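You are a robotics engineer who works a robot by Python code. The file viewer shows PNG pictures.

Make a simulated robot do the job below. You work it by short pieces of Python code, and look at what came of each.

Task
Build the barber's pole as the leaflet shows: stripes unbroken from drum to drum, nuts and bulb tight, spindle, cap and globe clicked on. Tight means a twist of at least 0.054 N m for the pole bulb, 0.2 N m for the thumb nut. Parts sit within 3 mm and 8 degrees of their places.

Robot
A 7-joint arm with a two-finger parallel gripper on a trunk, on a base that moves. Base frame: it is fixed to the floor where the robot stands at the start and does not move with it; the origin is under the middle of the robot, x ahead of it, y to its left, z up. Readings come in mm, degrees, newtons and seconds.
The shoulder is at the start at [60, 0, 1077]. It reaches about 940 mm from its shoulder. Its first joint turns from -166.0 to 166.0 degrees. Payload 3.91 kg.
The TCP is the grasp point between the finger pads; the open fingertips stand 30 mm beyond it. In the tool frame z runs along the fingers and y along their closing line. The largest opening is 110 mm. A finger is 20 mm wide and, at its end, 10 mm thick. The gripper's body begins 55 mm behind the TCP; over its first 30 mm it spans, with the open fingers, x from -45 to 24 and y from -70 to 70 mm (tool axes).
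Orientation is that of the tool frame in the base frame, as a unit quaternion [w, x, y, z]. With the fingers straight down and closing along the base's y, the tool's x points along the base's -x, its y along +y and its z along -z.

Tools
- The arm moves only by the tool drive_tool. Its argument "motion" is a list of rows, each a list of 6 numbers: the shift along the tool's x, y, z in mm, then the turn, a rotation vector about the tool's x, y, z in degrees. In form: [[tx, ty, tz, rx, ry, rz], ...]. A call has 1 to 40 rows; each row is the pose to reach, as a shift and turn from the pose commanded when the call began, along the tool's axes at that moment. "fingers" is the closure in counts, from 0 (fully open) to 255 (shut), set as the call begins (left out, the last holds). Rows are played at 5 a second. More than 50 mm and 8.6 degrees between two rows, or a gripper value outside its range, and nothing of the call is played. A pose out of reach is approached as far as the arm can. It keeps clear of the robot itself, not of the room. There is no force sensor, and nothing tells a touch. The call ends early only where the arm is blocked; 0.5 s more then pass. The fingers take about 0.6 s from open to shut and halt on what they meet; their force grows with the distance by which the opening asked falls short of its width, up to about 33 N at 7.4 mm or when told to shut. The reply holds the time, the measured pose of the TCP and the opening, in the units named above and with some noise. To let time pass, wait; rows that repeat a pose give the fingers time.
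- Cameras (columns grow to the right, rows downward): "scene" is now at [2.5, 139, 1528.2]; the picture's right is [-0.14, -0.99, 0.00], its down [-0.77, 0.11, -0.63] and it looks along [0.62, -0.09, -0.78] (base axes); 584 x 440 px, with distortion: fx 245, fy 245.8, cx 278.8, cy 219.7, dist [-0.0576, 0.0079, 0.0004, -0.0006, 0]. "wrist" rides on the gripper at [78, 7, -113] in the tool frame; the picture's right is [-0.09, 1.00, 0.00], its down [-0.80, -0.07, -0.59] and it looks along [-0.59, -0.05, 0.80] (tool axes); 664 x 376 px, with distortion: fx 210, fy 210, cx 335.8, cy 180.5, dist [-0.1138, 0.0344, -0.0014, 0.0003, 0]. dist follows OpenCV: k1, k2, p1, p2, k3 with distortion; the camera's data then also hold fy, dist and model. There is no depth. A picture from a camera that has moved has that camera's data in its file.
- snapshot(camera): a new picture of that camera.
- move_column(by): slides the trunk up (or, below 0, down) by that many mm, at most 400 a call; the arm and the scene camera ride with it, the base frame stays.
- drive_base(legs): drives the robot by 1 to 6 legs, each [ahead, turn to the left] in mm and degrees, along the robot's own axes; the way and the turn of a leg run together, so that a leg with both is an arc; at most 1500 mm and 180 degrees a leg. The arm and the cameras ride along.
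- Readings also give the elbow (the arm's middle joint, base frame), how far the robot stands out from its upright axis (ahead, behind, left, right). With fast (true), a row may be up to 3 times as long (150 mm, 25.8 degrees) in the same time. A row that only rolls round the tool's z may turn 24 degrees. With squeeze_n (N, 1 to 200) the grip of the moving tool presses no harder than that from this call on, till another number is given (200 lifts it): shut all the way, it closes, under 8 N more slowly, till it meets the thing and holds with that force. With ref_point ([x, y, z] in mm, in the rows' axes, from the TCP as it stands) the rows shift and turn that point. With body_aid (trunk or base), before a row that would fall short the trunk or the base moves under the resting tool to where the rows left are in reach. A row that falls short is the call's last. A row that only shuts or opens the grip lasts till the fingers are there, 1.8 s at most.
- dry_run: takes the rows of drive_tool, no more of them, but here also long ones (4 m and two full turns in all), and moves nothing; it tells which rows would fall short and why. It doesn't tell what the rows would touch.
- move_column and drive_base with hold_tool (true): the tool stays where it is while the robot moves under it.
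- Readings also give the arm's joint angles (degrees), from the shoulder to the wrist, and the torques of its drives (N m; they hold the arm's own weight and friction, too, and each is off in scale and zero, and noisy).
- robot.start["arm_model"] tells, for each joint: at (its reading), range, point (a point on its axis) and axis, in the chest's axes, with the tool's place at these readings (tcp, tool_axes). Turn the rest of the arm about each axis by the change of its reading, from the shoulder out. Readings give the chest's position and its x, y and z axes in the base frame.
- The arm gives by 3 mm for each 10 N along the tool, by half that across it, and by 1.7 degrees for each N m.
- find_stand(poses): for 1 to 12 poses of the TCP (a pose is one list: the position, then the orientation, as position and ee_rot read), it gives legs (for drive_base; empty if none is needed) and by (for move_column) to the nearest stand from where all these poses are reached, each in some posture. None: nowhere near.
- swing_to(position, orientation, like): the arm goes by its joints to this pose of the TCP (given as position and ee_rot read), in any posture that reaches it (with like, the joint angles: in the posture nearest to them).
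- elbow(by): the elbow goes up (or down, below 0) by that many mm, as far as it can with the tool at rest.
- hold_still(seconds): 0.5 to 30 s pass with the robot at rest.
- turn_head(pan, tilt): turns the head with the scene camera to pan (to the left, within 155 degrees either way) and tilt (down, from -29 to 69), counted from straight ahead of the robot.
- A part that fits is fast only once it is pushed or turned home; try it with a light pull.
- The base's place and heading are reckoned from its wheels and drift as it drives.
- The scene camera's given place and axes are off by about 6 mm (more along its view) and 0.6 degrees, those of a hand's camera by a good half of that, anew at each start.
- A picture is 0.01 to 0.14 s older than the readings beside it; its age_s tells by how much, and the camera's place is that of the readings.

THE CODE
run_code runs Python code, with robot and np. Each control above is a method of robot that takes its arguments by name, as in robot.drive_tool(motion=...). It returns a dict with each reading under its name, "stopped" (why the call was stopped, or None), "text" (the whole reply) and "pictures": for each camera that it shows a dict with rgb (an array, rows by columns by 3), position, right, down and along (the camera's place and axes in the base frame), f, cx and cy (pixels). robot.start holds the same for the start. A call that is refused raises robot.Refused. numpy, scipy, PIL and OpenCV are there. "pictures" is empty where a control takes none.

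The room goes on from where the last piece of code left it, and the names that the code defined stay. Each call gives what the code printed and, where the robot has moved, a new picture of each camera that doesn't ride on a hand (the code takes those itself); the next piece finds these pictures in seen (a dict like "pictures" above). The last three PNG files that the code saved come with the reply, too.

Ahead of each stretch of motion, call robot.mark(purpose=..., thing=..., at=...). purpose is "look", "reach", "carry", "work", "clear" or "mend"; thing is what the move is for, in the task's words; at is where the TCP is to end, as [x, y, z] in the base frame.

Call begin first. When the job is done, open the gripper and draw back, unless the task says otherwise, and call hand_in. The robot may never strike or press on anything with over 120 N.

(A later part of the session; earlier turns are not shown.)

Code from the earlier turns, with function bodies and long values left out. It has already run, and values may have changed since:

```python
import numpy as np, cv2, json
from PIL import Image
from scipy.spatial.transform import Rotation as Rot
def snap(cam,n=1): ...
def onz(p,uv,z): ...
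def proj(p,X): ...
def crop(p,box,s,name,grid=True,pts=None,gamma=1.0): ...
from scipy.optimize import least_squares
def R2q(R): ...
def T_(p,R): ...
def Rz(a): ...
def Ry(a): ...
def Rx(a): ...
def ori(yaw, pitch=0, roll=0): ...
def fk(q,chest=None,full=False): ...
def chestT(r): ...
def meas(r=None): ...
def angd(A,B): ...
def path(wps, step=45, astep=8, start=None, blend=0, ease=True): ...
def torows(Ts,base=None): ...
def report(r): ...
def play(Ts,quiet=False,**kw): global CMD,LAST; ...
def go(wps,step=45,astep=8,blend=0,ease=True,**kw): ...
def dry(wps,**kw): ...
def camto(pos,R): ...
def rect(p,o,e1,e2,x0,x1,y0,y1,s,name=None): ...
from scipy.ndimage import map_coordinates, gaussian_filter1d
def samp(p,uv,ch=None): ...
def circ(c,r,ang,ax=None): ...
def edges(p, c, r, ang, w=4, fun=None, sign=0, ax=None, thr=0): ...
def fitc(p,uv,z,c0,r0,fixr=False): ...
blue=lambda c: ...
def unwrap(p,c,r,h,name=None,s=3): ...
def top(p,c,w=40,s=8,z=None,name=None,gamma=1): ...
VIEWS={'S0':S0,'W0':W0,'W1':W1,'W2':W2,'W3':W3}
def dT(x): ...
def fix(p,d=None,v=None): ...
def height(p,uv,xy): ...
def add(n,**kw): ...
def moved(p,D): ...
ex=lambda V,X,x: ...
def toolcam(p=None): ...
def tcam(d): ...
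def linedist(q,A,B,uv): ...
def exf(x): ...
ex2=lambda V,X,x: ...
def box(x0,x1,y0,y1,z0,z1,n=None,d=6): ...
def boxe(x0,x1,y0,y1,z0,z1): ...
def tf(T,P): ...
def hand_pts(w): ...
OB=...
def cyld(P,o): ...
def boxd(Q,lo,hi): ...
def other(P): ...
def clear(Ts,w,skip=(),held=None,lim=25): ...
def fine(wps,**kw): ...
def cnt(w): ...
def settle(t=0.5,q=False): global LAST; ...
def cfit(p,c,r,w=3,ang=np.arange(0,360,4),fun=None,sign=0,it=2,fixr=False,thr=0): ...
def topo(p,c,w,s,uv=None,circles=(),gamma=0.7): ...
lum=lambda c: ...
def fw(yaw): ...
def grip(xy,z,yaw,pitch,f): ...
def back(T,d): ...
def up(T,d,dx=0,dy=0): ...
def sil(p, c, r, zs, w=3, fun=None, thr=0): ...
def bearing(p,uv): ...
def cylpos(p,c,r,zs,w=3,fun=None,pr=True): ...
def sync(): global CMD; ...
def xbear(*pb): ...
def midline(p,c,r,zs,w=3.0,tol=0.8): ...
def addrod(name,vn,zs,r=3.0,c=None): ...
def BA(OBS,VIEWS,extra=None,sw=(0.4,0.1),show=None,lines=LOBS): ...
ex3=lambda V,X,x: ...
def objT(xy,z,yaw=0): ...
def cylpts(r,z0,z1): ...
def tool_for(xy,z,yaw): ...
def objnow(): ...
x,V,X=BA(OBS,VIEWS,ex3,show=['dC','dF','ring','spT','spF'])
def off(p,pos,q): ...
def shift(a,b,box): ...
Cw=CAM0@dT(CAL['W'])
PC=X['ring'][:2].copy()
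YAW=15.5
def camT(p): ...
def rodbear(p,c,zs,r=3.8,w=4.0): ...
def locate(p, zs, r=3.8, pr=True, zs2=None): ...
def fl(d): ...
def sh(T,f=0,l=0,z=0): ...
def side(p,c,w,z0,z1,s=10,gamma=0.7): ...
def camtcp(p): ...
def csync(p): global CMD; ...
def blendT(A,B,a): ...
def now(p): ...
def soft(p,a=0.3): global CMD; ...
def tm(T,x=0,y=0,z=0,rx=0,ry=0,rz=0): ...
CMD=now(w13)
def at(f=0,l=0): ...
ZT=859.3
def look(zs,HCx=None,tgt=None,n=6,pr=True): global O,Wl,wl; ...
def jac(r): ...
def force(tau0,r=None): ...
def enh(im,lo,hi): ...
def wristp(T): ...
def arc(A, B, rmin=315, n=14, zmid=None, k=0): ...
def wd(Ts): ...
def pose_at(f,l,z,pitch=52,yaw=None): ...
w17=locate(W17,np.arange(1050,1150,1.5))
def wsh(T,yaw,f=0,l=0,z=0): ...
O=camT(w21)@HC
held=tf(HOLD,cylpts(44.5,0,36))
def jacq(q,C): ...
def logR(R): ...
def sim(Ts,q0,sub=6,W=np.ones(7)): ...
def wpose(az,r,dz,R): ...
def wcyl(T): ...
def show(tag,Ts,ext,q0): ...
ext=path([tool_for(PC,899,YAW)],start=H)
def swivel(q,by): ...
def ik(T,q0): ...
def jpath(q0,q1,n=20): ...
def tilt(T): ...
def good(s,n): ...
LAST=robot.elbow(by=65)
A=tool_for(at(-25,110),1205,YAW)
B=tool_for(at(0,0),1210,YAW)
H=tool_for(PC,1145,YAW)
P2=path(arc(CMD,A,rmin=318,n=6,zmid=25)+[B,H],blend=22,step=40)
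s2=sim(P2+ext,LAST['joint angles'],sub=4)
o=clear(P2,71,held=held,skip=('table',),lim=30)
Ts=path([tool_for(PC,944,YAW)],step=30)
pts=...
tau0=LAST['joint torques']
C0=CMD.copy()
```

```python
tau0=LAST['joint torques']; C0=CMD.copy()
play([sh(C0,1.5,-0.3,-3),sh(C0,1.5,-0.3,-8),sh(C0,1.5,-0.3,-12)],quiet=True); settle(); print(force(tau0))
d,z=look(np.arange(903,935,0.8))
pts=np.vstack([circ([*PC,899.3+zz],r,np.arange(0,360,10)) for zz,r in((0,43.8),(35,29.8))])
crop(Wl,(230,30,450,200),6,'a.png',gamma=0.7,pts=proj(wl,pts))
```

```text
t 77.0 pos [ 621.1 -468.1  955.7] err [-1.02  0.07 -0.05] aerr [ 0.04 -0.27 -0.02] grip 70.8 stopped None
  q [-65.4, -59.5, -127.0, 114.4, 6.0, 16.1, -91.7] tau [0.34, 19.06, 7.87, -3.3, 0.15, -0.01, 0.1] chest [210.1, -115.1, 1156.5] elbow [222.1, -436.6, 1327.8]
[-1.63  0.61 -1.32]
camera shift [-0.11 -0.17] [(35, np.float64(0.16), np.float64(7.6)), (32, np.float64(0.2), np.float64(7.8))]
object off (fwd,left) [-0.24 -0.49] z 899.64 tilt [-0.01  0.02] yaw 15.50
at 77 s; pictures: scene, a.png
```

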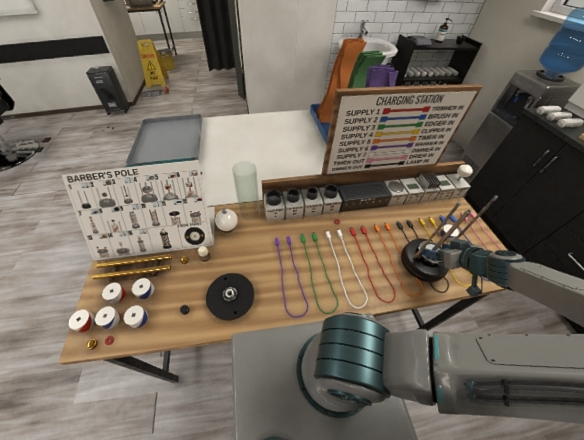

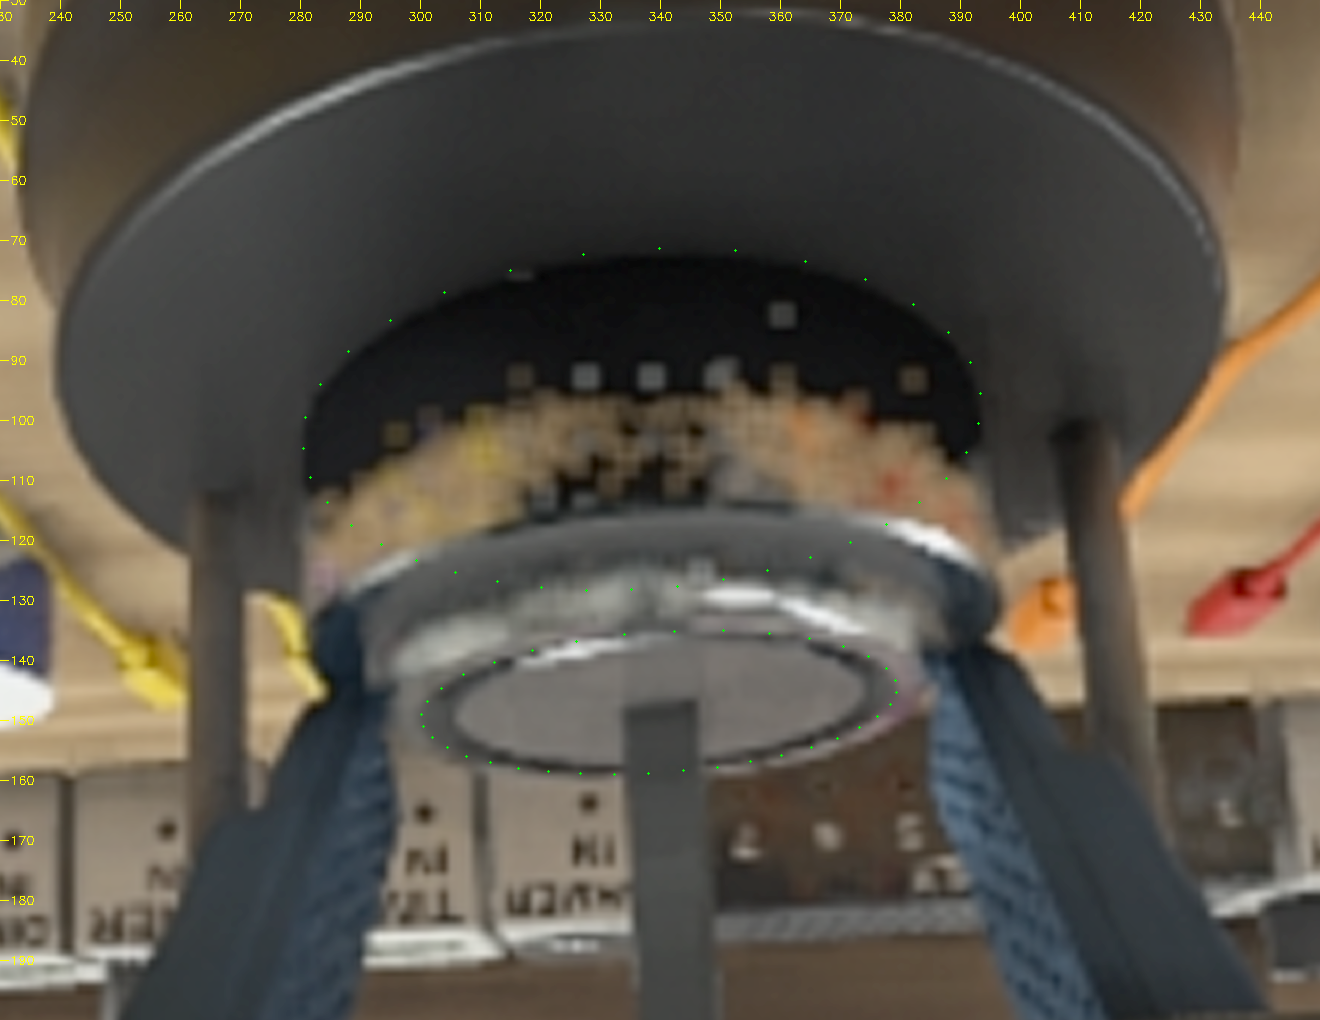

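```python
robot.mark(purpose='clear',thing='collar',at=back(CMD,60)[:3,3].tolist())
play([CMD],fingers=cnt(78),quiet=True)
soft(wl,0.3)
OB['stack']=(*PC,44.5,899,935); OB.pop('ring')
def holeang(p,c,s0=10.6):
    # fit a dark square to the drum's top
    g=np.arange(-11,11.01,0.4); Xg,Yg=np.meshgrid(g,g); P=np.stack([Xg+c[0],Yg+c[1],0*Xg+c[2]],-1)
    uvs=proj(p,P); u0,v0=np.floor(uvs.min(0)).astype(int); u1,v1=np.ceil(uvs.max(0)).astype(int)
    uu,vv=np.meshgrid(np.arange(u0,u1+1),np.arange(v0,v1+1)); I=p['rgb'][vv,uu].mean(-1).astype(float)
    ss=4; us,vs=np.meshgrid(np.arange(u0-3,u1+4,1/ss),np.arange(v0-3,v1+4,1/ss)); Q=onz(p,np.stack([us,vs],-1).reshape(-1,2),c[2]).reshape(us.shape+(3,))[...,:2]-c[:2]
    def model(x):
        a=np.radians(x[2]); dx=Q[...,0]-x[0]; dy=Q[...,1]-x[1]; m=np.maximum(np.abs(dx*np.cos(a)+dy*np.sin(a)),np.abs(-dx*np.sin(a)+dy*np.cos(a)))
        M=cv2.GaussianBlur(np.clip((x[3]/2-m)/0.4+0.5,0,1),(0,0),0.65*ss)[3*ss::ss,3*ss::ss][:I.shape[0],:I.shape[1]]
        return (x[4]+(x[5]-x[4])*M-I).ravel()
    best=min((least_squares(model,[0,0,a0,s0,220,80],diff_step=None,x_scale=[1,1,5,1,20,20]) for a0 in(0,30,60)),key=lambda s:s.cost)
    return best.x[2]%90,best.x[3],np.array(c[:2])+best.x[:2]
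DT=ZT+30.3
for k in 'ABCDE': print(k,holeang(V['W3'],X['d'+k]))
c=onz(w17,(223.5,22.5),DT); print('F',holeang(w17,c), holeang(V['W5'],X['dF']))
DF=np.array([758.5,-593.8]); OB['dF']=(*DF,28,ZT,DT)
G=grip(DF,894.5,11,52,16); Pre=back(G,50)
A=sh(back(CMD,55),-10,0,0)
wps=[A,T_([570,-590,985],ori(13,50)),T_([640,-635,960],ori(11,52)),Pre]
Ts=path(wps,step=35,blend=30); clear(Ts,78,skip=('table',),lim=25); clear(path([G],start=Pre,step=15),66,lim=25); s=sim(Ts+path([G],start=Pre),LAST['joint angles']); print(s.round()[::2]); dry(wps+[G],step=35,blend=30)
```

```text
A (np.float64(52.221981303929454), np.float64(10.236162548716015), array([358.88, 602.76]))
B (np.float64(1.8137803735475415), np.float64(10.38864824302403), array([375.68, 528.2 ]))
C (np.float64(4.3686026229527215), np.float64(10.381708325494927), array([385.48, 444.45]))
D (np.float64(32.38493674157433), np.float64(10.227790732316919), array([449.84, 545.17]))
E (np.float64(36.224000348100134), np.float64(10.181272678229856), array([472.34, 457.57]))
F (np.float64(10.467942991168897), np.float64(9.773591113416483), array([ 760.05, -593.56])) (np.float64(6.596286068004756), np.float64(10.218591257293587), array([ 759.27, -594.01]))
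clear 11 {('finger', 'rod1'): (5.4, 0), ('finger', 'rod2'): (4.6, 0), ('finger', 'stack'): (2.7, 0)}
clear 5 {('finger', 'dF'): (5.0, 3), ('finger', 'table'): (8.9, 4), ('body', 'base'): (16.8, 4)}
[[ -63.  -58. -126.  115.    6.   18.  -92.  212. -432. 1337.    0.]
 [ -57.  -57. -124.  111.    6.   26.  -94.  178. -420. 1345.    0.]
 [ -58.  -63. -126.   99.    5.   33.  -95.  179. -438. 1310.    0.]
 [ -65.  -69. -127.   86.    5.   36.  -94.  217. -461. 1272.    0.]
 [ -73.  -73. -128.   80.    6.   33.  -93.  262. -472. 1242.    0.]
 [ -77.  -75. -129.   79.    6.   30.  -92.  287. -475. 1229.    0.]
 [ -82.  -80. -130.   74.    5.   28.  -92.  323. -476. 1201.    0.]]
every row is in reach
at 78 s; pictures: scene
```

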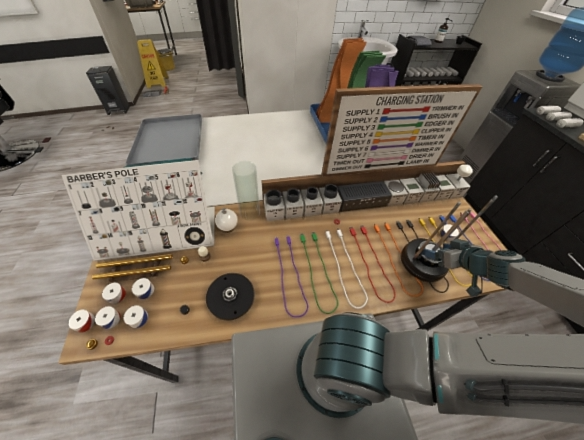

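```python
robot.mark(purpose='reach',thing='drum',at=G[:3,3].tolist())
play(Ts,quiet=True); settle()
VIEWS['W22']=W22=snap('wrist',8); w22=fix(W22)
c,b=cylpos(w22,DF,27.5,np.arange(864,886,1.),w=4)
Image.fromarray(side(w22,DF,42,840,905,16)).save('a.png')
crop(W22,(0,0,664,376),2.2,'b.png')
```

```text
t 80.7 pos [ 702.5 -605.6  926. ] err [-1.62 -1.23  0.72] aerr [ 0.12 -0.09  0.04] grip 77.9 stopped None
  q [-75.9, -76.0, -127.5, 79.7, 3.4, 29.4, -90.3] tau [-0.2, 24.64, 9.5, -3.97, 0.43, -0.07, 0.12] chest [211.2, -114.8, 1156.1] elbow [282.1, -476.3, 1227.0]
cyl by size [ 760.45 -593.64] | at given range [ 758.53 -593.97] r there 27.23 spread 0.46075713629042825 1.1649394074621902
at 81 s; pictures: scene, a.png, b.png
```

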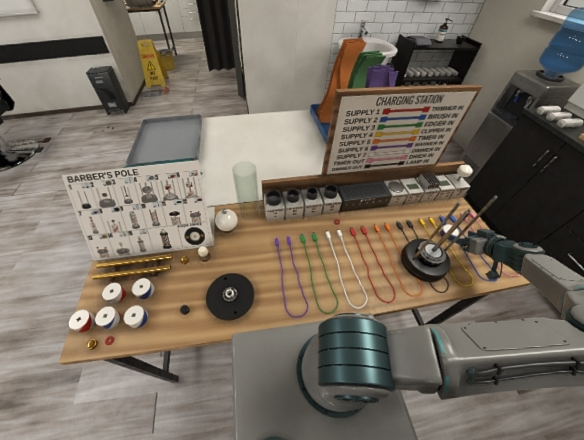

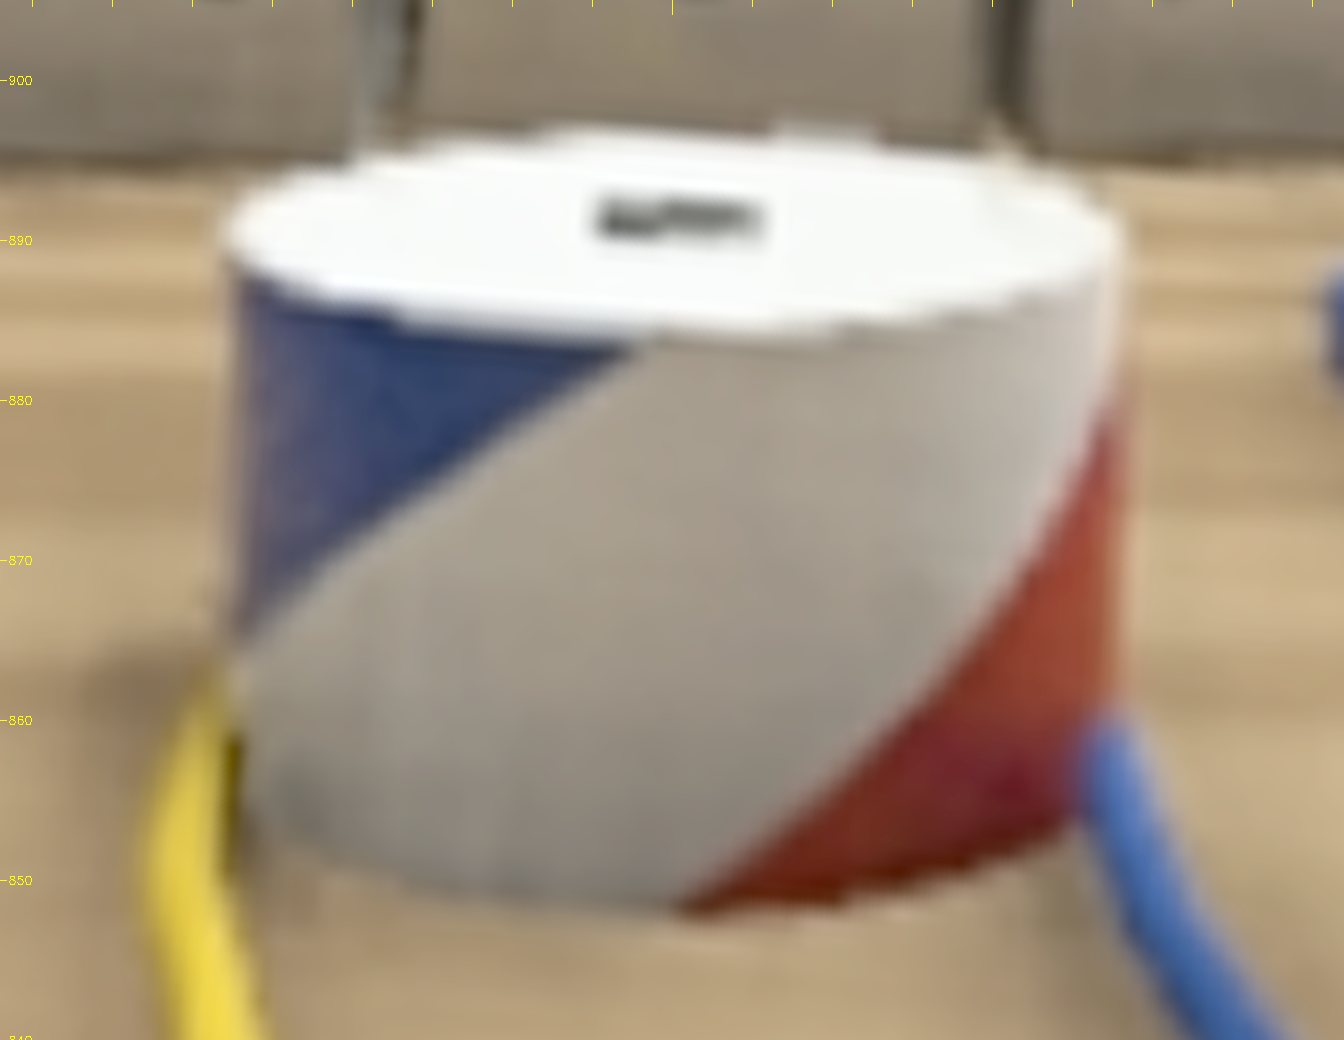

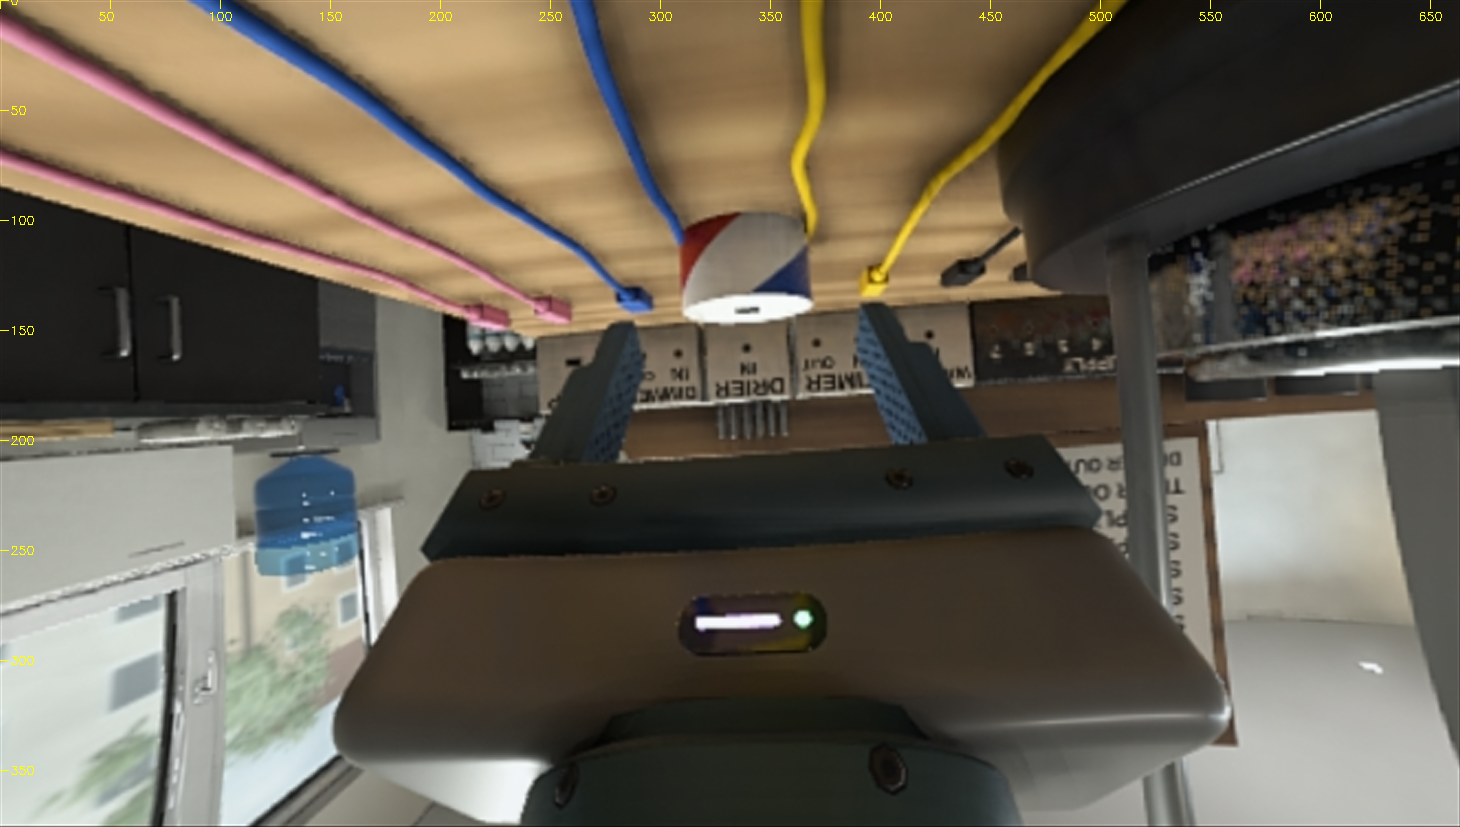

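```python
def fitcurves(p,curves,x0,free,sig=None,w=(3.0,1.8,1.3),prior=None,thr=4,draw=None,box=None,s=8):
    # curves(x,p) -> list of (points Nx3, tangents Nx3, mask N); edge search along picture normals
    x=np.array(x0,float); free=list(free)
    for wi in w:
        P,Tn,m=[np.concatenate(a) for a in zip(*curves(x,p,None))]; xr=x.copy()
        uv=proj(p,P); t=proj(p,P+0.3*Tn)-uv; t/=np.linalg.norm(t,axis=1)[:,None]+1e-12; n=np.c_[-t[:,1],t[:,0]]
        o=np.arange(-wi-2,wi+2.01,0.1); col=samp(p,uv[:,None]+o[None,:,None]*n[:,None])
        g=np.linalg.norm(gaussian_filter1d(col,5,axis=1,order=1,mode='nearest'),axis=2)*10; g[:,:20]=0; g[:,-20:]=0
        i=g.argmax(1); ok=m&(i>20)&(i<len(o)-21)&(g.max(1)>thr)&(uv[:,0]>3)&(uv[:,1]>3)&(uv[:,0]<p['rgb'].shape[1]-4)&(uv[:,1]<p['rgb'].shape[0]-4)
        e=uv+o[i][:,None]*n
        def f(y):
            xx=x.copy(); xx[free]=y; Q=np.concatenate([c[0] for c in curves(xx,p,xr)])
            r=((proj(p,Q[ok])-e[ok])*n[ok]).sum(1)/0.25
            return r if prior is None else np.r_[r,prior(xx)]
        sol=least_squares(f,x[free],loss='cauchy',f_scale=1.2); x[free]=sol.x
    r=np.zeros(len(P)); r[ok]=sol.fun[:ok.sum()]*0.25
    if draw:
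        Q=proj(p,np.concatenate([c[0] for c in curves(x,p,xr)])[ok]); lo=Q.min(0)-12; hi=Q.max(0)+12; bx=box or (int(lo[0]),int(lo[1]),int(hi[0]),int(hi[1]))
        crop(p,bx,s,draw,pts=Q,gamma=0.8)
    return x,ok.sum(),np.median(np.abs(r[ok]))
def silh(p,c,Rm,r):
    d=Rm.T@(p['position']-c); a=np.degrees(np.arctan2(d[1],d[0])); h=np.degrees(np.arccos(r/np.hypot(d[0],d[1]))); return a,h,d[2]
def frame(x): return np.array(x[:3]),Rot.from_rotvec(np.radians([x[4],x[5],0])).as_matrix()
def arc3(c,Rm,r,z,ang):
    a=np.radians(ang); return c+np.c_[r*np.cos(a),r*np.sin(a),z+0*a]@Rm.T,np.c_[-np.sin(a),np.cos(a),0*a]@Rm.T
def hidden(p,P,wd):
    # points covered by the fingers or body (opening wd), for a hand view
    if wd is None: return np.zeros(len(P),bool)
    Ti=np.linalg.inv(camtcp(p)); Q=tf(Ti,P); o=Cw[:3,3]; hid=np.zeros(len(P),bool)
    for t in np.linspace(0.3,1.0,40):
        S=o+(Q-o)*t; ay=np.abs(S[:,1]); hid|=(np.abs(S[:,0])<11.5)&(S[:,2]<31.5)&(ay>wd/2-1.5)&(ay<wd/2+17); hid|=(S[:,2]<-52)&(S[:,0]<26)
    return hid
def drumc(wd):
  def curves(x,p,xr):
    # x: cx,cy,z0,phi,tx,ty,r,h
    c,Rm=frame(x); r,h=x[6],x[7]; xm=x if xr is None else xr; a0,ha,dz=silh(p,*frame(xm),xm[6]); a1,h1,_=silh(p,c,Rm,r); out=[]
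    an=np.linspace(-ha+8,ha-8,40)+a0; out.append((*arc3(c,Rm,r,0,an),np.ones(40,bool))); out.append((*arc3(c,Rm,r,h,an),np.ones(40,bool)))
    an=np.linspace(ha+5,355-ha,40)+a0; out.append((*arc3(c,Rm,r,h,an),np.ones(40,bool)&(dz>h+3)))
    for sg in(-1,1):
        zz=np.linspace(2,h-2,30); P,_=arc3(c,Rm,r,zz,np.full(30,a1+sg*h1)); out.append((P,np.tile(Rm[:,2],(30,1)),np.ones(30,bool)))
    tt=np.linspace(0.07,0.93,30)
    for k in range(4):
        an=x[3]+45+90*k-90*(1-tt); anm=xm[3]+45+90*k-90*(1-tt); P,T=arc3(c,Rm,r,tt*h,an); T=T*r*np.pi/2+Rm[:,2]*h; T/=np.linalg.norm(T,axis=1)[:,None]
        out.append((P,T,np.abs((anm-a0+180)%360-180)<ha-18))
    if xr is None: out=[(P,T,m&~hidden(p,P,wd)) for P,T,m in out]
    return out
  return curves
x0=[759.5,-593.8,860,323.5,0,0,27.5,31]
for fr in ([0,1,2,3,7],[0,1,2,3,4,5,7]):
    xx,n,e=fitcurves(w22,drumc(78),x0,fr,draw='a.png',s=12); print(xx,n,e)
for v in('W5','W4'):
    print(v,fitcurves(V[v],drumc(110),[759,-593.8,859.3,323.5,0,0,27.5,31],[0,1,3,6]))
for k,ph in zip('ABCDE',(277.2,46.8,139.4,347.4,81.2)):
    print(k,fitcurves(V['W3'],drumc(110),[*X['d'+k][:2],858.5,ph,0,0,27.5,31],[0,1,3,6,7]))
```

```text
[ 758.42 -594.04  859.5   323.29    0.      0.     27.5    31.78] 215 0.18780498225212683
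[ 758.77 -593.96  859.46  323.11    0.12   -0.28   27.5    31.8 ] 213 0.1902331359389915
W5 (array([ 757.6 , -593.44,  859.3 ,  324.28,    0.  ,    0.  ,   27.6 ,   31.  ]), np.int64(198), np.float64(0.20424039319733092))
W4 (array([ 757.83, -592.36,  859.3 ,  321.29,    0.  ,    0.  ,   27.97,   31.  ]), np.int64(185), np.float64(0.25683750448088394))
A (array([358.4 , 602.16, 858.5 , 278.01,   0.  ,   0.  ,  27.73,  31.67]), np.int64(204), np.float64(0.15147671696922255))
B (array([375.24, 528.14, 858.5 ,  48.71,   0.  ,   0.  ,  27.85,  31.41]), np.int64(205), np.float64(0.1654958573531163))
C (array([384.97, 444.74, 858.5 , 139.17,   0.  ,   0.  ,  27.67,  31.66]), np.int64(202), np.float64(0.12005231968192473))
D (array([448.72, 544.62, 858.5 , 348.04,   0.  ,   0.  ,  27.66,  32.37]), np.int64(193), np.float64(0.11580078287003005))
E (array([471.22, 457.95, 858.5 ,  80.18,   0.  ,   0.  ,  27.46,  32.14]), np.int64(184), np.float64(0.18992926332372218))
at 81 s; pictures: a.png
```

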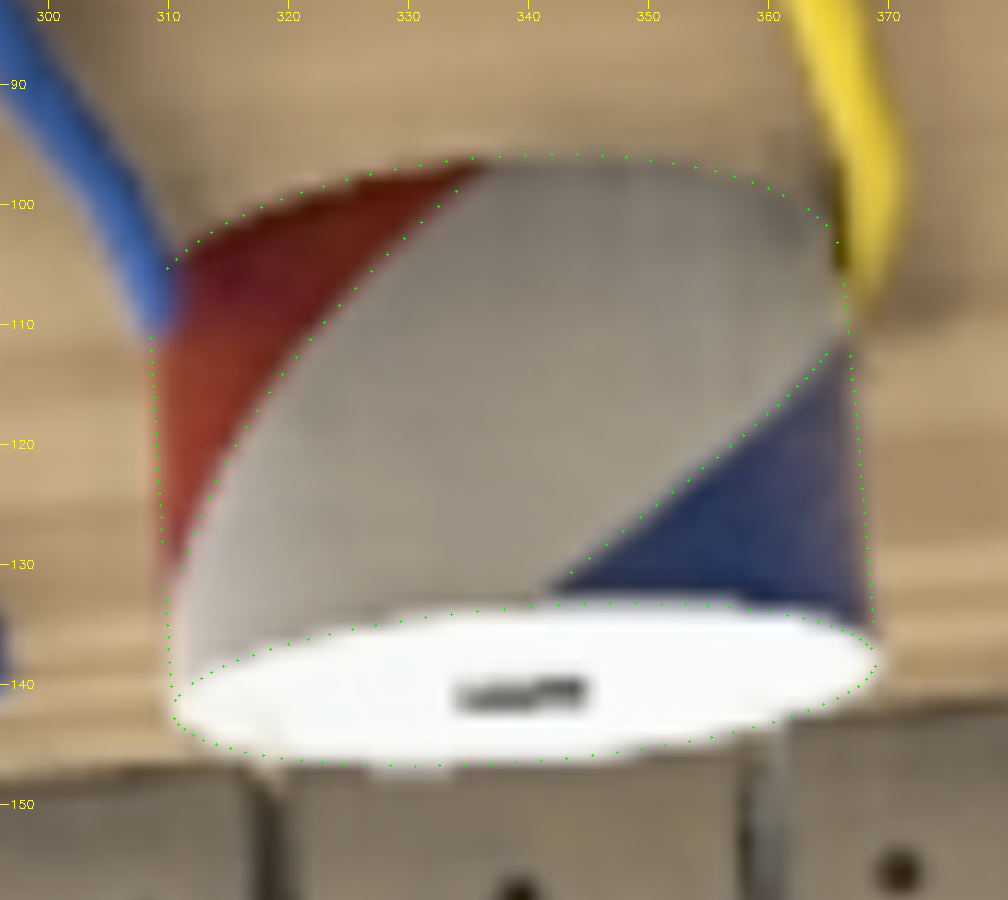

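```python
RD_,HD=27.5,31.8
def fitdrum(p,x0,wd,free=(0,1,2,3),draw=None,pr=True):
    xx,n,e=fitcurves(p,drumc(wd),list(x0[:4])+[0,0,RD_,HD] if len(x0)<8 else x0,free,draw=draw,s=10)
    if pr: print('drum',xx,n,round(e,2))
    return xx
def intool(p,P): return tf(np.linalg.inv(camtcp(p)),[P])[0]
soft(w22,0.4)
xd=fitdrum(w22,[758.5,-594,859.5,323.3],78)
G=grip(xd[:2],895,11,52,15)
go(G,step=20,fingers=cnt(68),quiet=True); settle()
W23=snap('wrist',6); w23=fix(W23); xd=fitdrum(w23,xd,68,draw='a.png'); print(intool(w23,xd[:3]+[0,0,20]))
```

```text
drum [ 758.43 -594.03  859.5   323.32    0.      0.     27.5    31.8 ] 215 0.19
t 82.3 pos [ 745.6 -598.8  894.7] err [ 1.9  -1.91 -0.3 ] aerr [ 0.12 -0.09  0.04] grip 68.0 stopped None
  q [-82.4, -79.6, -129.6, 73.5, 5.5, 28.5, -91.3] tau [-0.3, 25.73, 9.09, -3.87, 0.42, -0.06, 0.11] chest [210.7, -114.1, 1155.0] elbow [326.8, -474.4, 1202.9]
drum [ 758.46 -594.04  859.62  323.37    0.      0.     27.5    31.8 ] 205 0.21
[ 4.27  3.21 20.19]
at 82 s; pictures: scene, a.png
```

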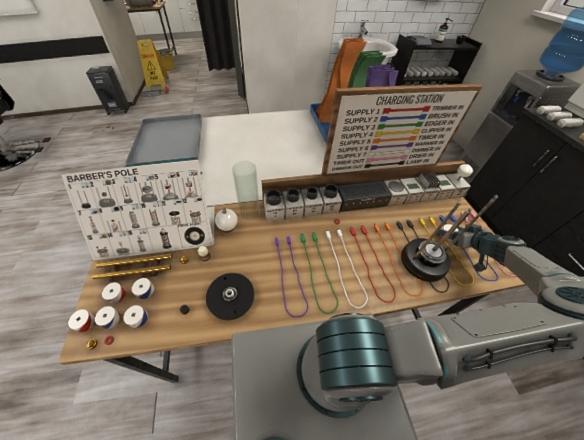

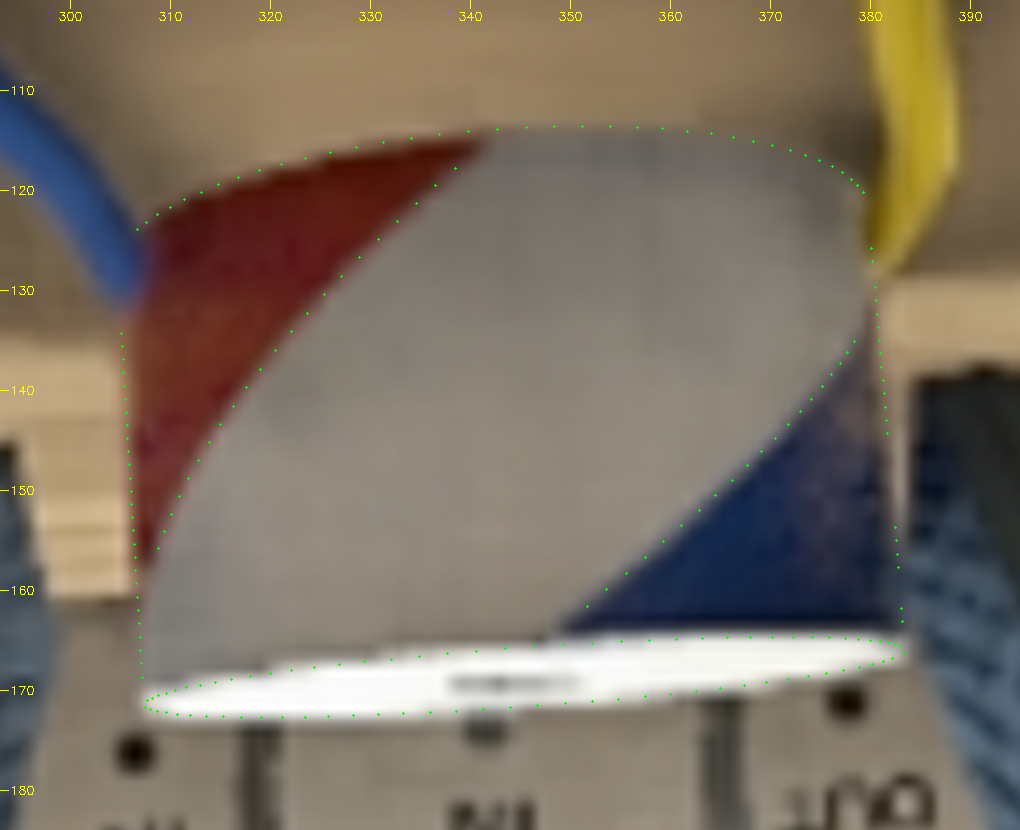

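```python
play([tm(CMD,y=2.8)],quiet=True); play([CMD],fingers=255,squeeze_n=25,quiet=True); settle()
W24=snap('wrist',6); w24=fix(W24); xd=fitdrum(w24,xd,55,draw='a.png'); print(intool(w24,xd[:3]+[0,0,20]))
def drumT(xd): 
    c,Rm=frame(xd); return T_(c,Rm@Rz(xd[3]))
def drumx(O):
    z=O[:3,2]; rv=np.degrees(np.cross([0,0,1.],z)); Rm=Rot.from_rotvec(np.radians([rv[0],rv[1],0])).as_matrix(); e=Rm.T@O[:3,0]
    return np.array([*O[:3,3],np.degrees(np.arctan2(e[1],e[0])),rv[0],rv[1],RD_,HD])
HC=np.linalg.inv(camT(w24))@drumT(xd); HOLD=Cw@HC; OB.pop('dF')
PH0=YAW-45   # phase (red's middle at the top edge) of the lowest drum
soft(w24,0.3)
held=tf(HOLD,cylpts(27.5,0,32))
H=tool_for(PC,1142,PH0)
wps=[up(CMD,50,-8,-2),tool_for(at(55,-135),1130,PH0-3),tool_for(at(15,-70),1205,PH0),tool_for(at(0,0),1200,PH0),H]
Ts=path(wps,step=42,blend=25); clear(Ts,55,held=held,skip=('table',),lim=30); s=sim(Ts,LAST['joint angles']); print(s.round()[::2]); dry(wps,step=42,blend=25)
```

```text
t 84.2 pos [ 743.7 -594.7  895.5] err [ 0.53 -0.56  0.5 ] aerr [ 0.12 -0.09  0.04] grip 54.1 stopped None
  q [-82.0, -79.4, -129.3, 74.7, 5.5, 27.8, -91.4] tau [-0.31, 24.89, 9.07, -4.02, 0.35, -0.1, 0.11] chest [210.7, -114.1, 1155.0] elbow [319.9, -476.6, 1201.0]
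drum [ 757.52 -591.29  859.61  324.25    0.      0.     27.5    31.8 ] 172 0.2
[ 3.75  0.23 20.29]
clear 14 {('body', 'rod2'): (14.1, 6), ('finger', 'rod2'): (16.2, 13), ('held', 'rod2'): (21.7, 8), ('finger', 'rod1'): (16.7, 13), ('held', 'rod1'): (26.7, 13), ('held', 'spindle'): (21.7, 13), ('finger', 'spindle'): (26.2, 13)}
[[ -81.  -77. -129.   76.    6.   28.  -90.  318. -474. 1217.    0.]
 [ -79.  -69. -128.   80.    7.   32.  -87.  303. -462. 1274.    0.]
 [ -77.  -61. -126.   81.    9.   37.  -83.  293. -443. 1324.    0.]
 [ -76.  -54. -124.   80.   10.   44.  -79.  286. -420. 1365.    0.]
 [ -69.  -46. -119.   85.   13.   48.  -78.  255. -388. 1408.    0.]
 [ -58.  -38. -111.   97.   18.   48.  -81.  216. -344. 1446.    0.]
 [ -53.  -39. -109.  109.   20.   40.  -86.  193. -341. 1443.    0.]]
every row is in reach
at 84 s; pictures: scene, a.png
```

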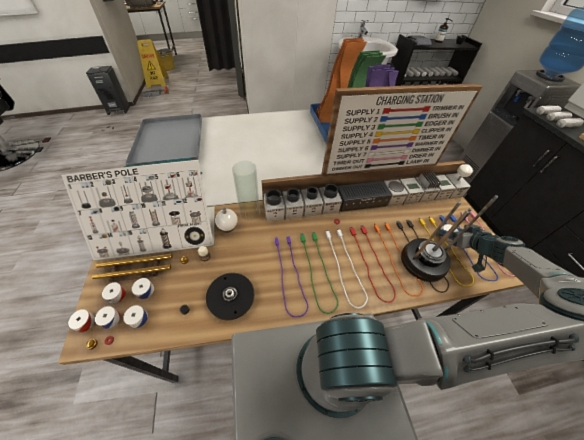

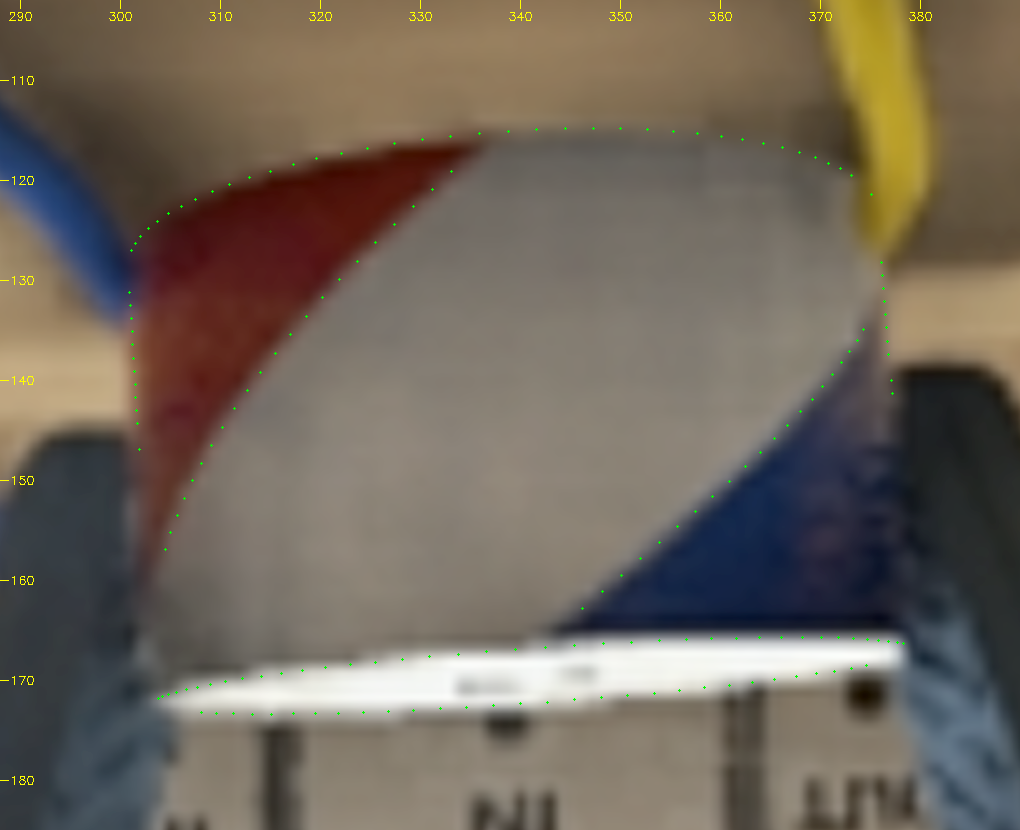

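```python
wps=[up(CMD,50,-6,-3),tool_for(at(68,-142),1135,PH0-4),tool_for(at(20,-75),1212,PH0),tool_for(at(0,0),1200,PH0),H]
Ts=path(wps,step=42,blend=25); clear(Ts,55,held=held,skip=('table',),lim=30)
robot.mark(purpose='carry',thing='drum',at=tool_for(PC,935,PH0)[:3,3].tolist())
play(Ts,quiet=True); settle()
def spindle_off(p,zs):
    m=midline(p,PC,5.0,zs,w=3.5,tol=1.6)
    D=np.linalg.norm(PC-p['position'][:2]); o=np.radians(bearing(p,m[:,:2])-np.degrees(np.arctan2(*(PC-p['position'][:2])[::-1])))*D
    k=np.abs(o-np.median(o))<0.7; return o[k].mean(),np.median(m[k,2]),int(k.sum())
def lookdrum(zs,zsp=None,refit=True,draw=None,free=(0,1,2,3)):
    global Wl,wl,O,HC
    Wl=snap('wrist',8); wl=locate(Wl,zs); O=camT(wl)@HC
    print('by grip  (fwd,left)',fl(O[:2,3]-PC),'z %.2f'%O[2,3],'tilt',np.degrees(fl(O[:2,2])),'phase %.2f'%drumx(O)[3])
    if refit:
        xd=fitdrum(wl,drumx(O),55,free=free,draw=draw,pr=False); O2=drumT(xd)
        print('by refit (fwd,left)',fl(O2[:2,3]-PC),'z %.2f'%O2[2,3],'tilt',np.degrees(fl(O2[:2,2])),'phase %.2f'%xd[3])
    if zsp is not None: print('spindle left, width',spindle_off(wl,zsp))
    return fl(O[:2,3]-PC),O[2,3]
d,z=lookdrum(np.arange(1060,1150,1.2),np.arange(1085,1122,1.))
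Image.fromarray(side(wl,PC,70,1090,1195,10)).save('a.png')
```

```text
clear 14 {('body', 'rod2'): (18.1, 6), ('finger', 'rod1'): (16.7, 13), ('finger', 'rod2'): (16.2, 13), ('held', 'rod1'): (26.7, 13), ('held', 'rod2'): (26.7, 13), ('held', 'spindle'): (21.7, 13), ('finger', 'spindle'): (26.2, 13)}
t 88.0 pos [ 625.5 -467.7 1176.6] err [ 1.37  0.22 -0.8 ] aerr [-0.12  0.08 -0.13] grip 54.1 stopped None
  q [-53.1, -40.6, -108.9, 109.6, 18.1, 38.0, -86.1] tau [-0.36, 14.53, 7.74, -6.76, 0.59, -0.11, 0.11] chest [211.2, -115.0, 1156.3] elbow [192.6, -348.5, 1437.6]
camera shift [-0.43 -0.68] [(56, np.float64(0.23), np.float64(8.0)), (28, np.float64(0.25), np.float64(7.9))]
by grip  (fwd,left) [ 0.94 -0.56] z 1140.43 tilt [0.26 0.19] phase -29.35
by refit (fwd,left) [ 0.5 -0.8] z 1140.53 tilt [0.26 0.19] phase -29.94
spindle left, width (np.float64(0.06751086833181619), np.float64(9.5644987877128), 26)
at 88 s; pictures: scene, a.png
```

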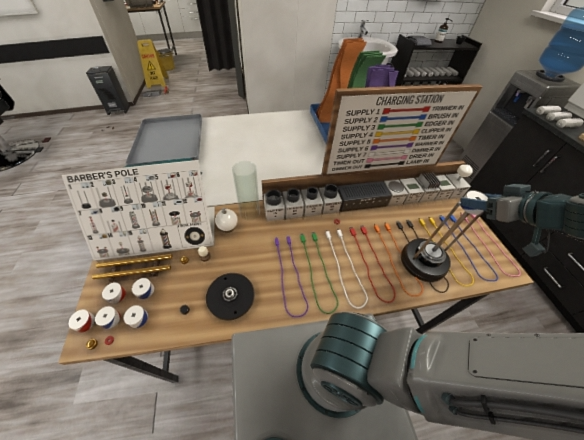

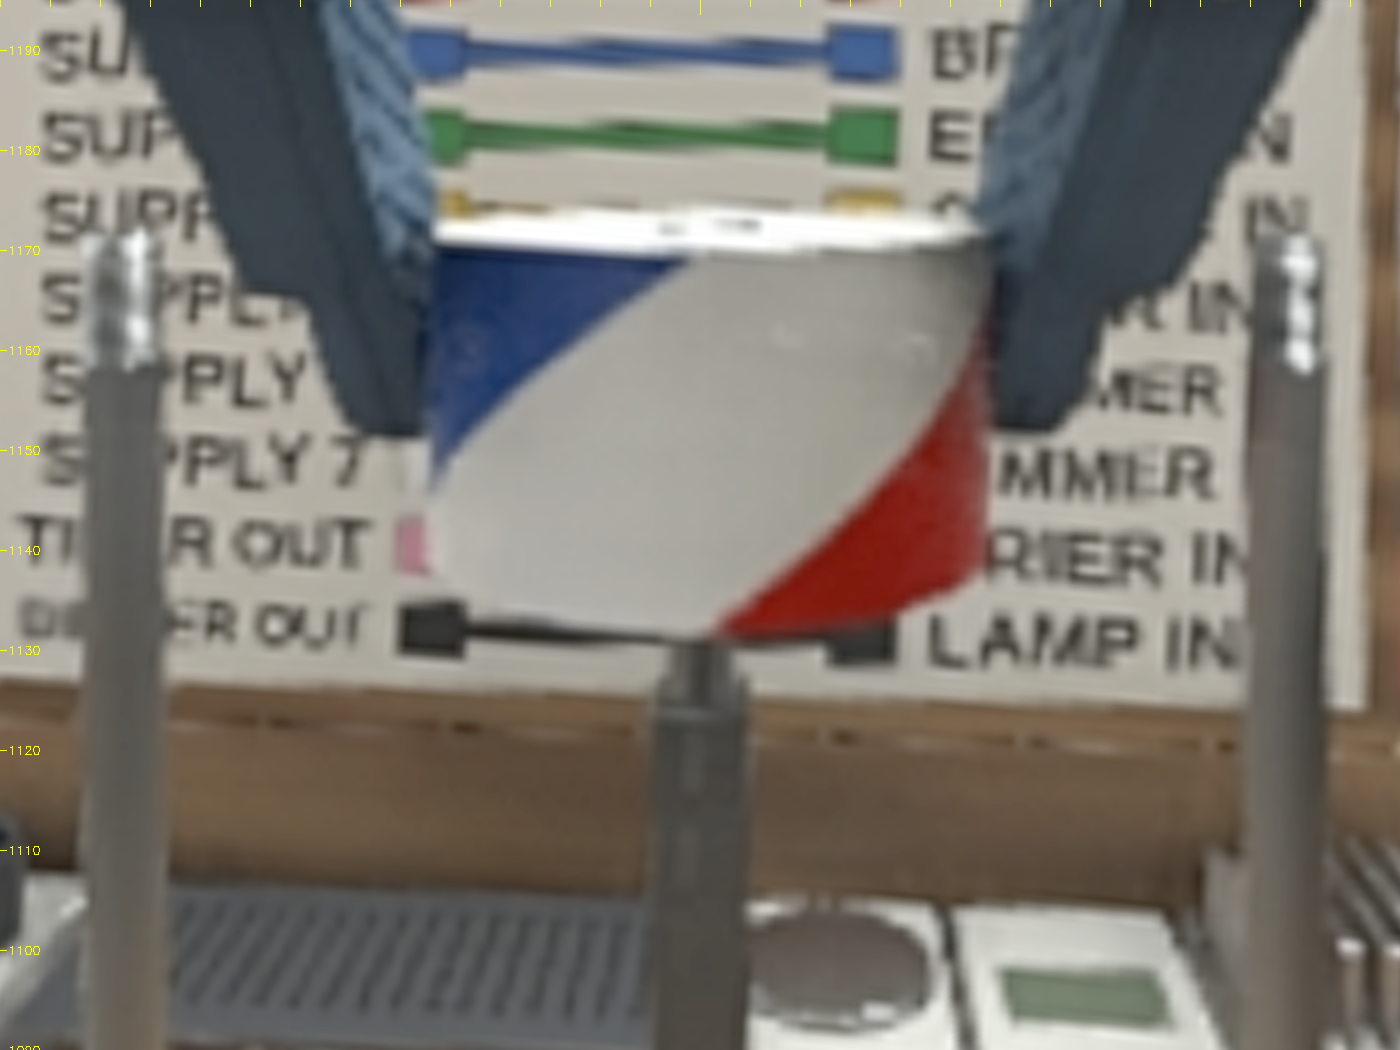

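```python
tau0=LAST['joint torques']; C0=CMD.copy()
play([sh(C0,-0.7,0.7,-5),sh(C0,-0.7,0.7,-10),sh(C0,-0.7,0.7,-14),sh(C0,-0.7,0.7,-17),sh(C0,-0.7,0.7,-20)],quiet=True); settle(); print(force(tau0))
d,z=lookdrum(np.arange(1040,1135,1.2),np.arange(1065,1105,1.),free=(0,1,2,3,4,5))
Image.fromarray(side(wl,PC,70,1075,1180,10)).save('a.png')
```

```text
t 89.8 pos [ 625.2 -467.1 1158.1] err [1.93 0.33 0.7 ] aerr [-0.12  0.08 -0.13] grip 54.1 stopped None
  q [-53.9, -41.9, -110.6, 110.8, 18.5, 36.1, -88.3] tau [-0.49, 15.44, 7.91, -6.61, 0.6, -0.12, 0.12] chest [211.1, -115.0, 1156.8] elbow [192.4, -354.8, 1433.2]
[-0.27  0.53  1.01]
camera shift [-1.86 -0.41] [(57, np.float64(0.23), np.float64(8.0)), (41, np.float64(0.26), np.float64(7.9))]
by grip  (fwd,left) [-0.58 -0.06] z 1122.84 tilt [0.18 0.13] phase -29.48
by refit (fwd,left) [-0.82 -0.15] z 1122.96 tilt [-0.02  0.11] phase -29.75
spindle left, width (np.float64(0.3150460468996908), np.float64(10.0454723844873), 32)
at 90 s; pictures: scene, a.png
```

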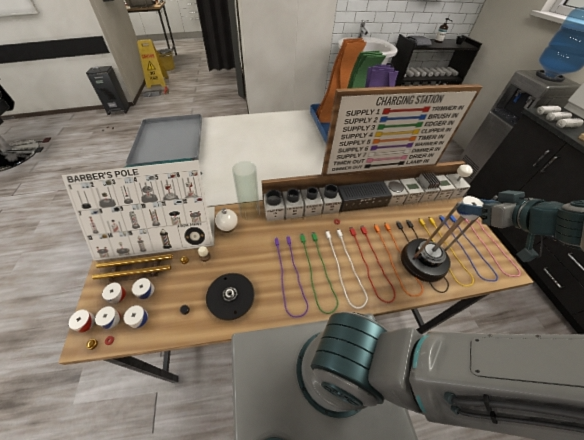

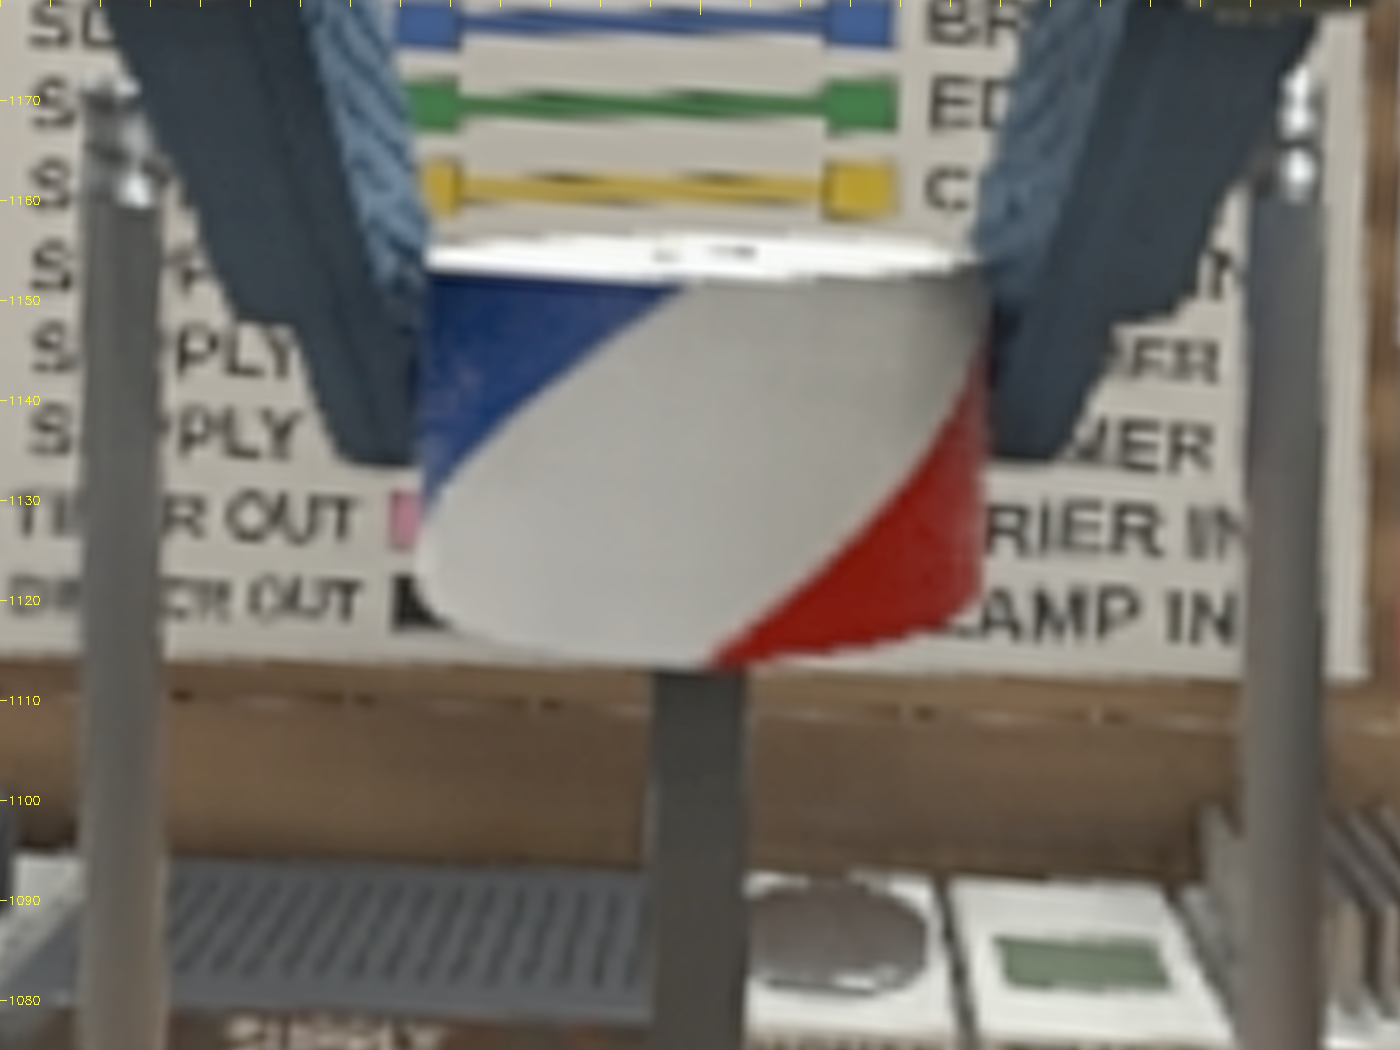

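```python
tau0=LAST['joint torques']; C0=CMD.copy()
play([sh(C0,0.3,0.1,-4),sh(C0,0.4,0.1,-9),sh(C0,0.4,0.1,-15)],quiet=True); settle(); print(force(tau0))
d,z=lookdrum(np.arange(1030,1120,1.2),np.arange(1050,1090,1.),free=(0,1,2,3,4,5))
```

```text
t 91.4 pos [ 625.2 -466.1 1143.7] err [1.57 1.13 1.3 ] aerr [-0.12  0.08 -0.13] grip 54.1 stopped None
  q [-54.7, -43.5, -111.4, 111.6, 17.7, 34.3, -88.9] tau [-0.23, 15.74, 8.14, -6.01, 0.54, -0.08, 0.13] chest [211.1, -115.1, 1156.8] elbow [188.6, -364.2, 1420.6]
[-0.78  0.97  0.43]
camera shift [-0.03 -0.6 ] [(58, np.float64(0.2), np.float64(8.1)), (41, np.float64(0.35), np.float64(7.8))]
by grip  (fwd,left) [0.83 0.27] z 1107.69 tilt [0.2  0.01] phase -29.45
by refit (fwd,left) [0.43 0.03] z 1107.86 tilt [-0.06  0.09] phase -30.05
spindle left, width (np.float64(0.05339405419267809), np.float64(10.001778816453994), 27)
at 91 s; pictures: scene
```

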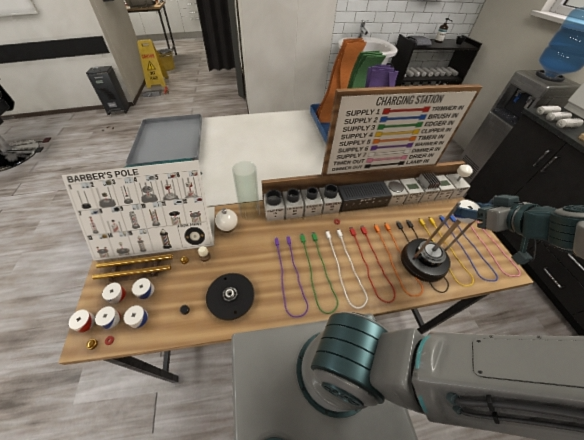

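```python
C0=CMD.copy()
go(sh(C0,-0.1,0,935.8-z),step=25,quiet=True); settle(); print(force([-0.15,19.2,9.0,-3.2,0.27,-0.05,0.14]))
d,z=lookdrum(np.arange(903,950,1.),None,free=(0,1,2,3,4,5))
Image.fromarray(side(wl,PC,70,880,985,10)).save('a.png')
```

```text
t 93.9 pos [ 623.5 -465.   971.7] err [-0.03  2.26  1.19] aerr [-0.28  0.11 -0.09] grip 54.1 stopped None
  q [-60.7, -63.7, -122.4, 114.2, 8.9, 18.7, -98.6] tau [-0.61, 19.06, 9.29, -1.81, 0.32, 0.53, 0.17] chest [211.2, -115.3, 1156.3] elbow [193.5, -445.8, 1305.9]
[-0.49  2.84  1.04]
camera shift [-0.23 -1.4 ] [(39, np.float64(0.14), np.float64(7.7)), (27, np.float64(0.24), np.float64(7.7))]
by grip  (fwd,left) [-1.19  2.2 ] z 935.78 tilt [0.24 0.24] phase -29.49
by refit (fwd,left) [-1.15  2.27] z 935.89 tilt [0.16 0.12] phase -29.15
at 94 s; pictures: scene, a.png
```

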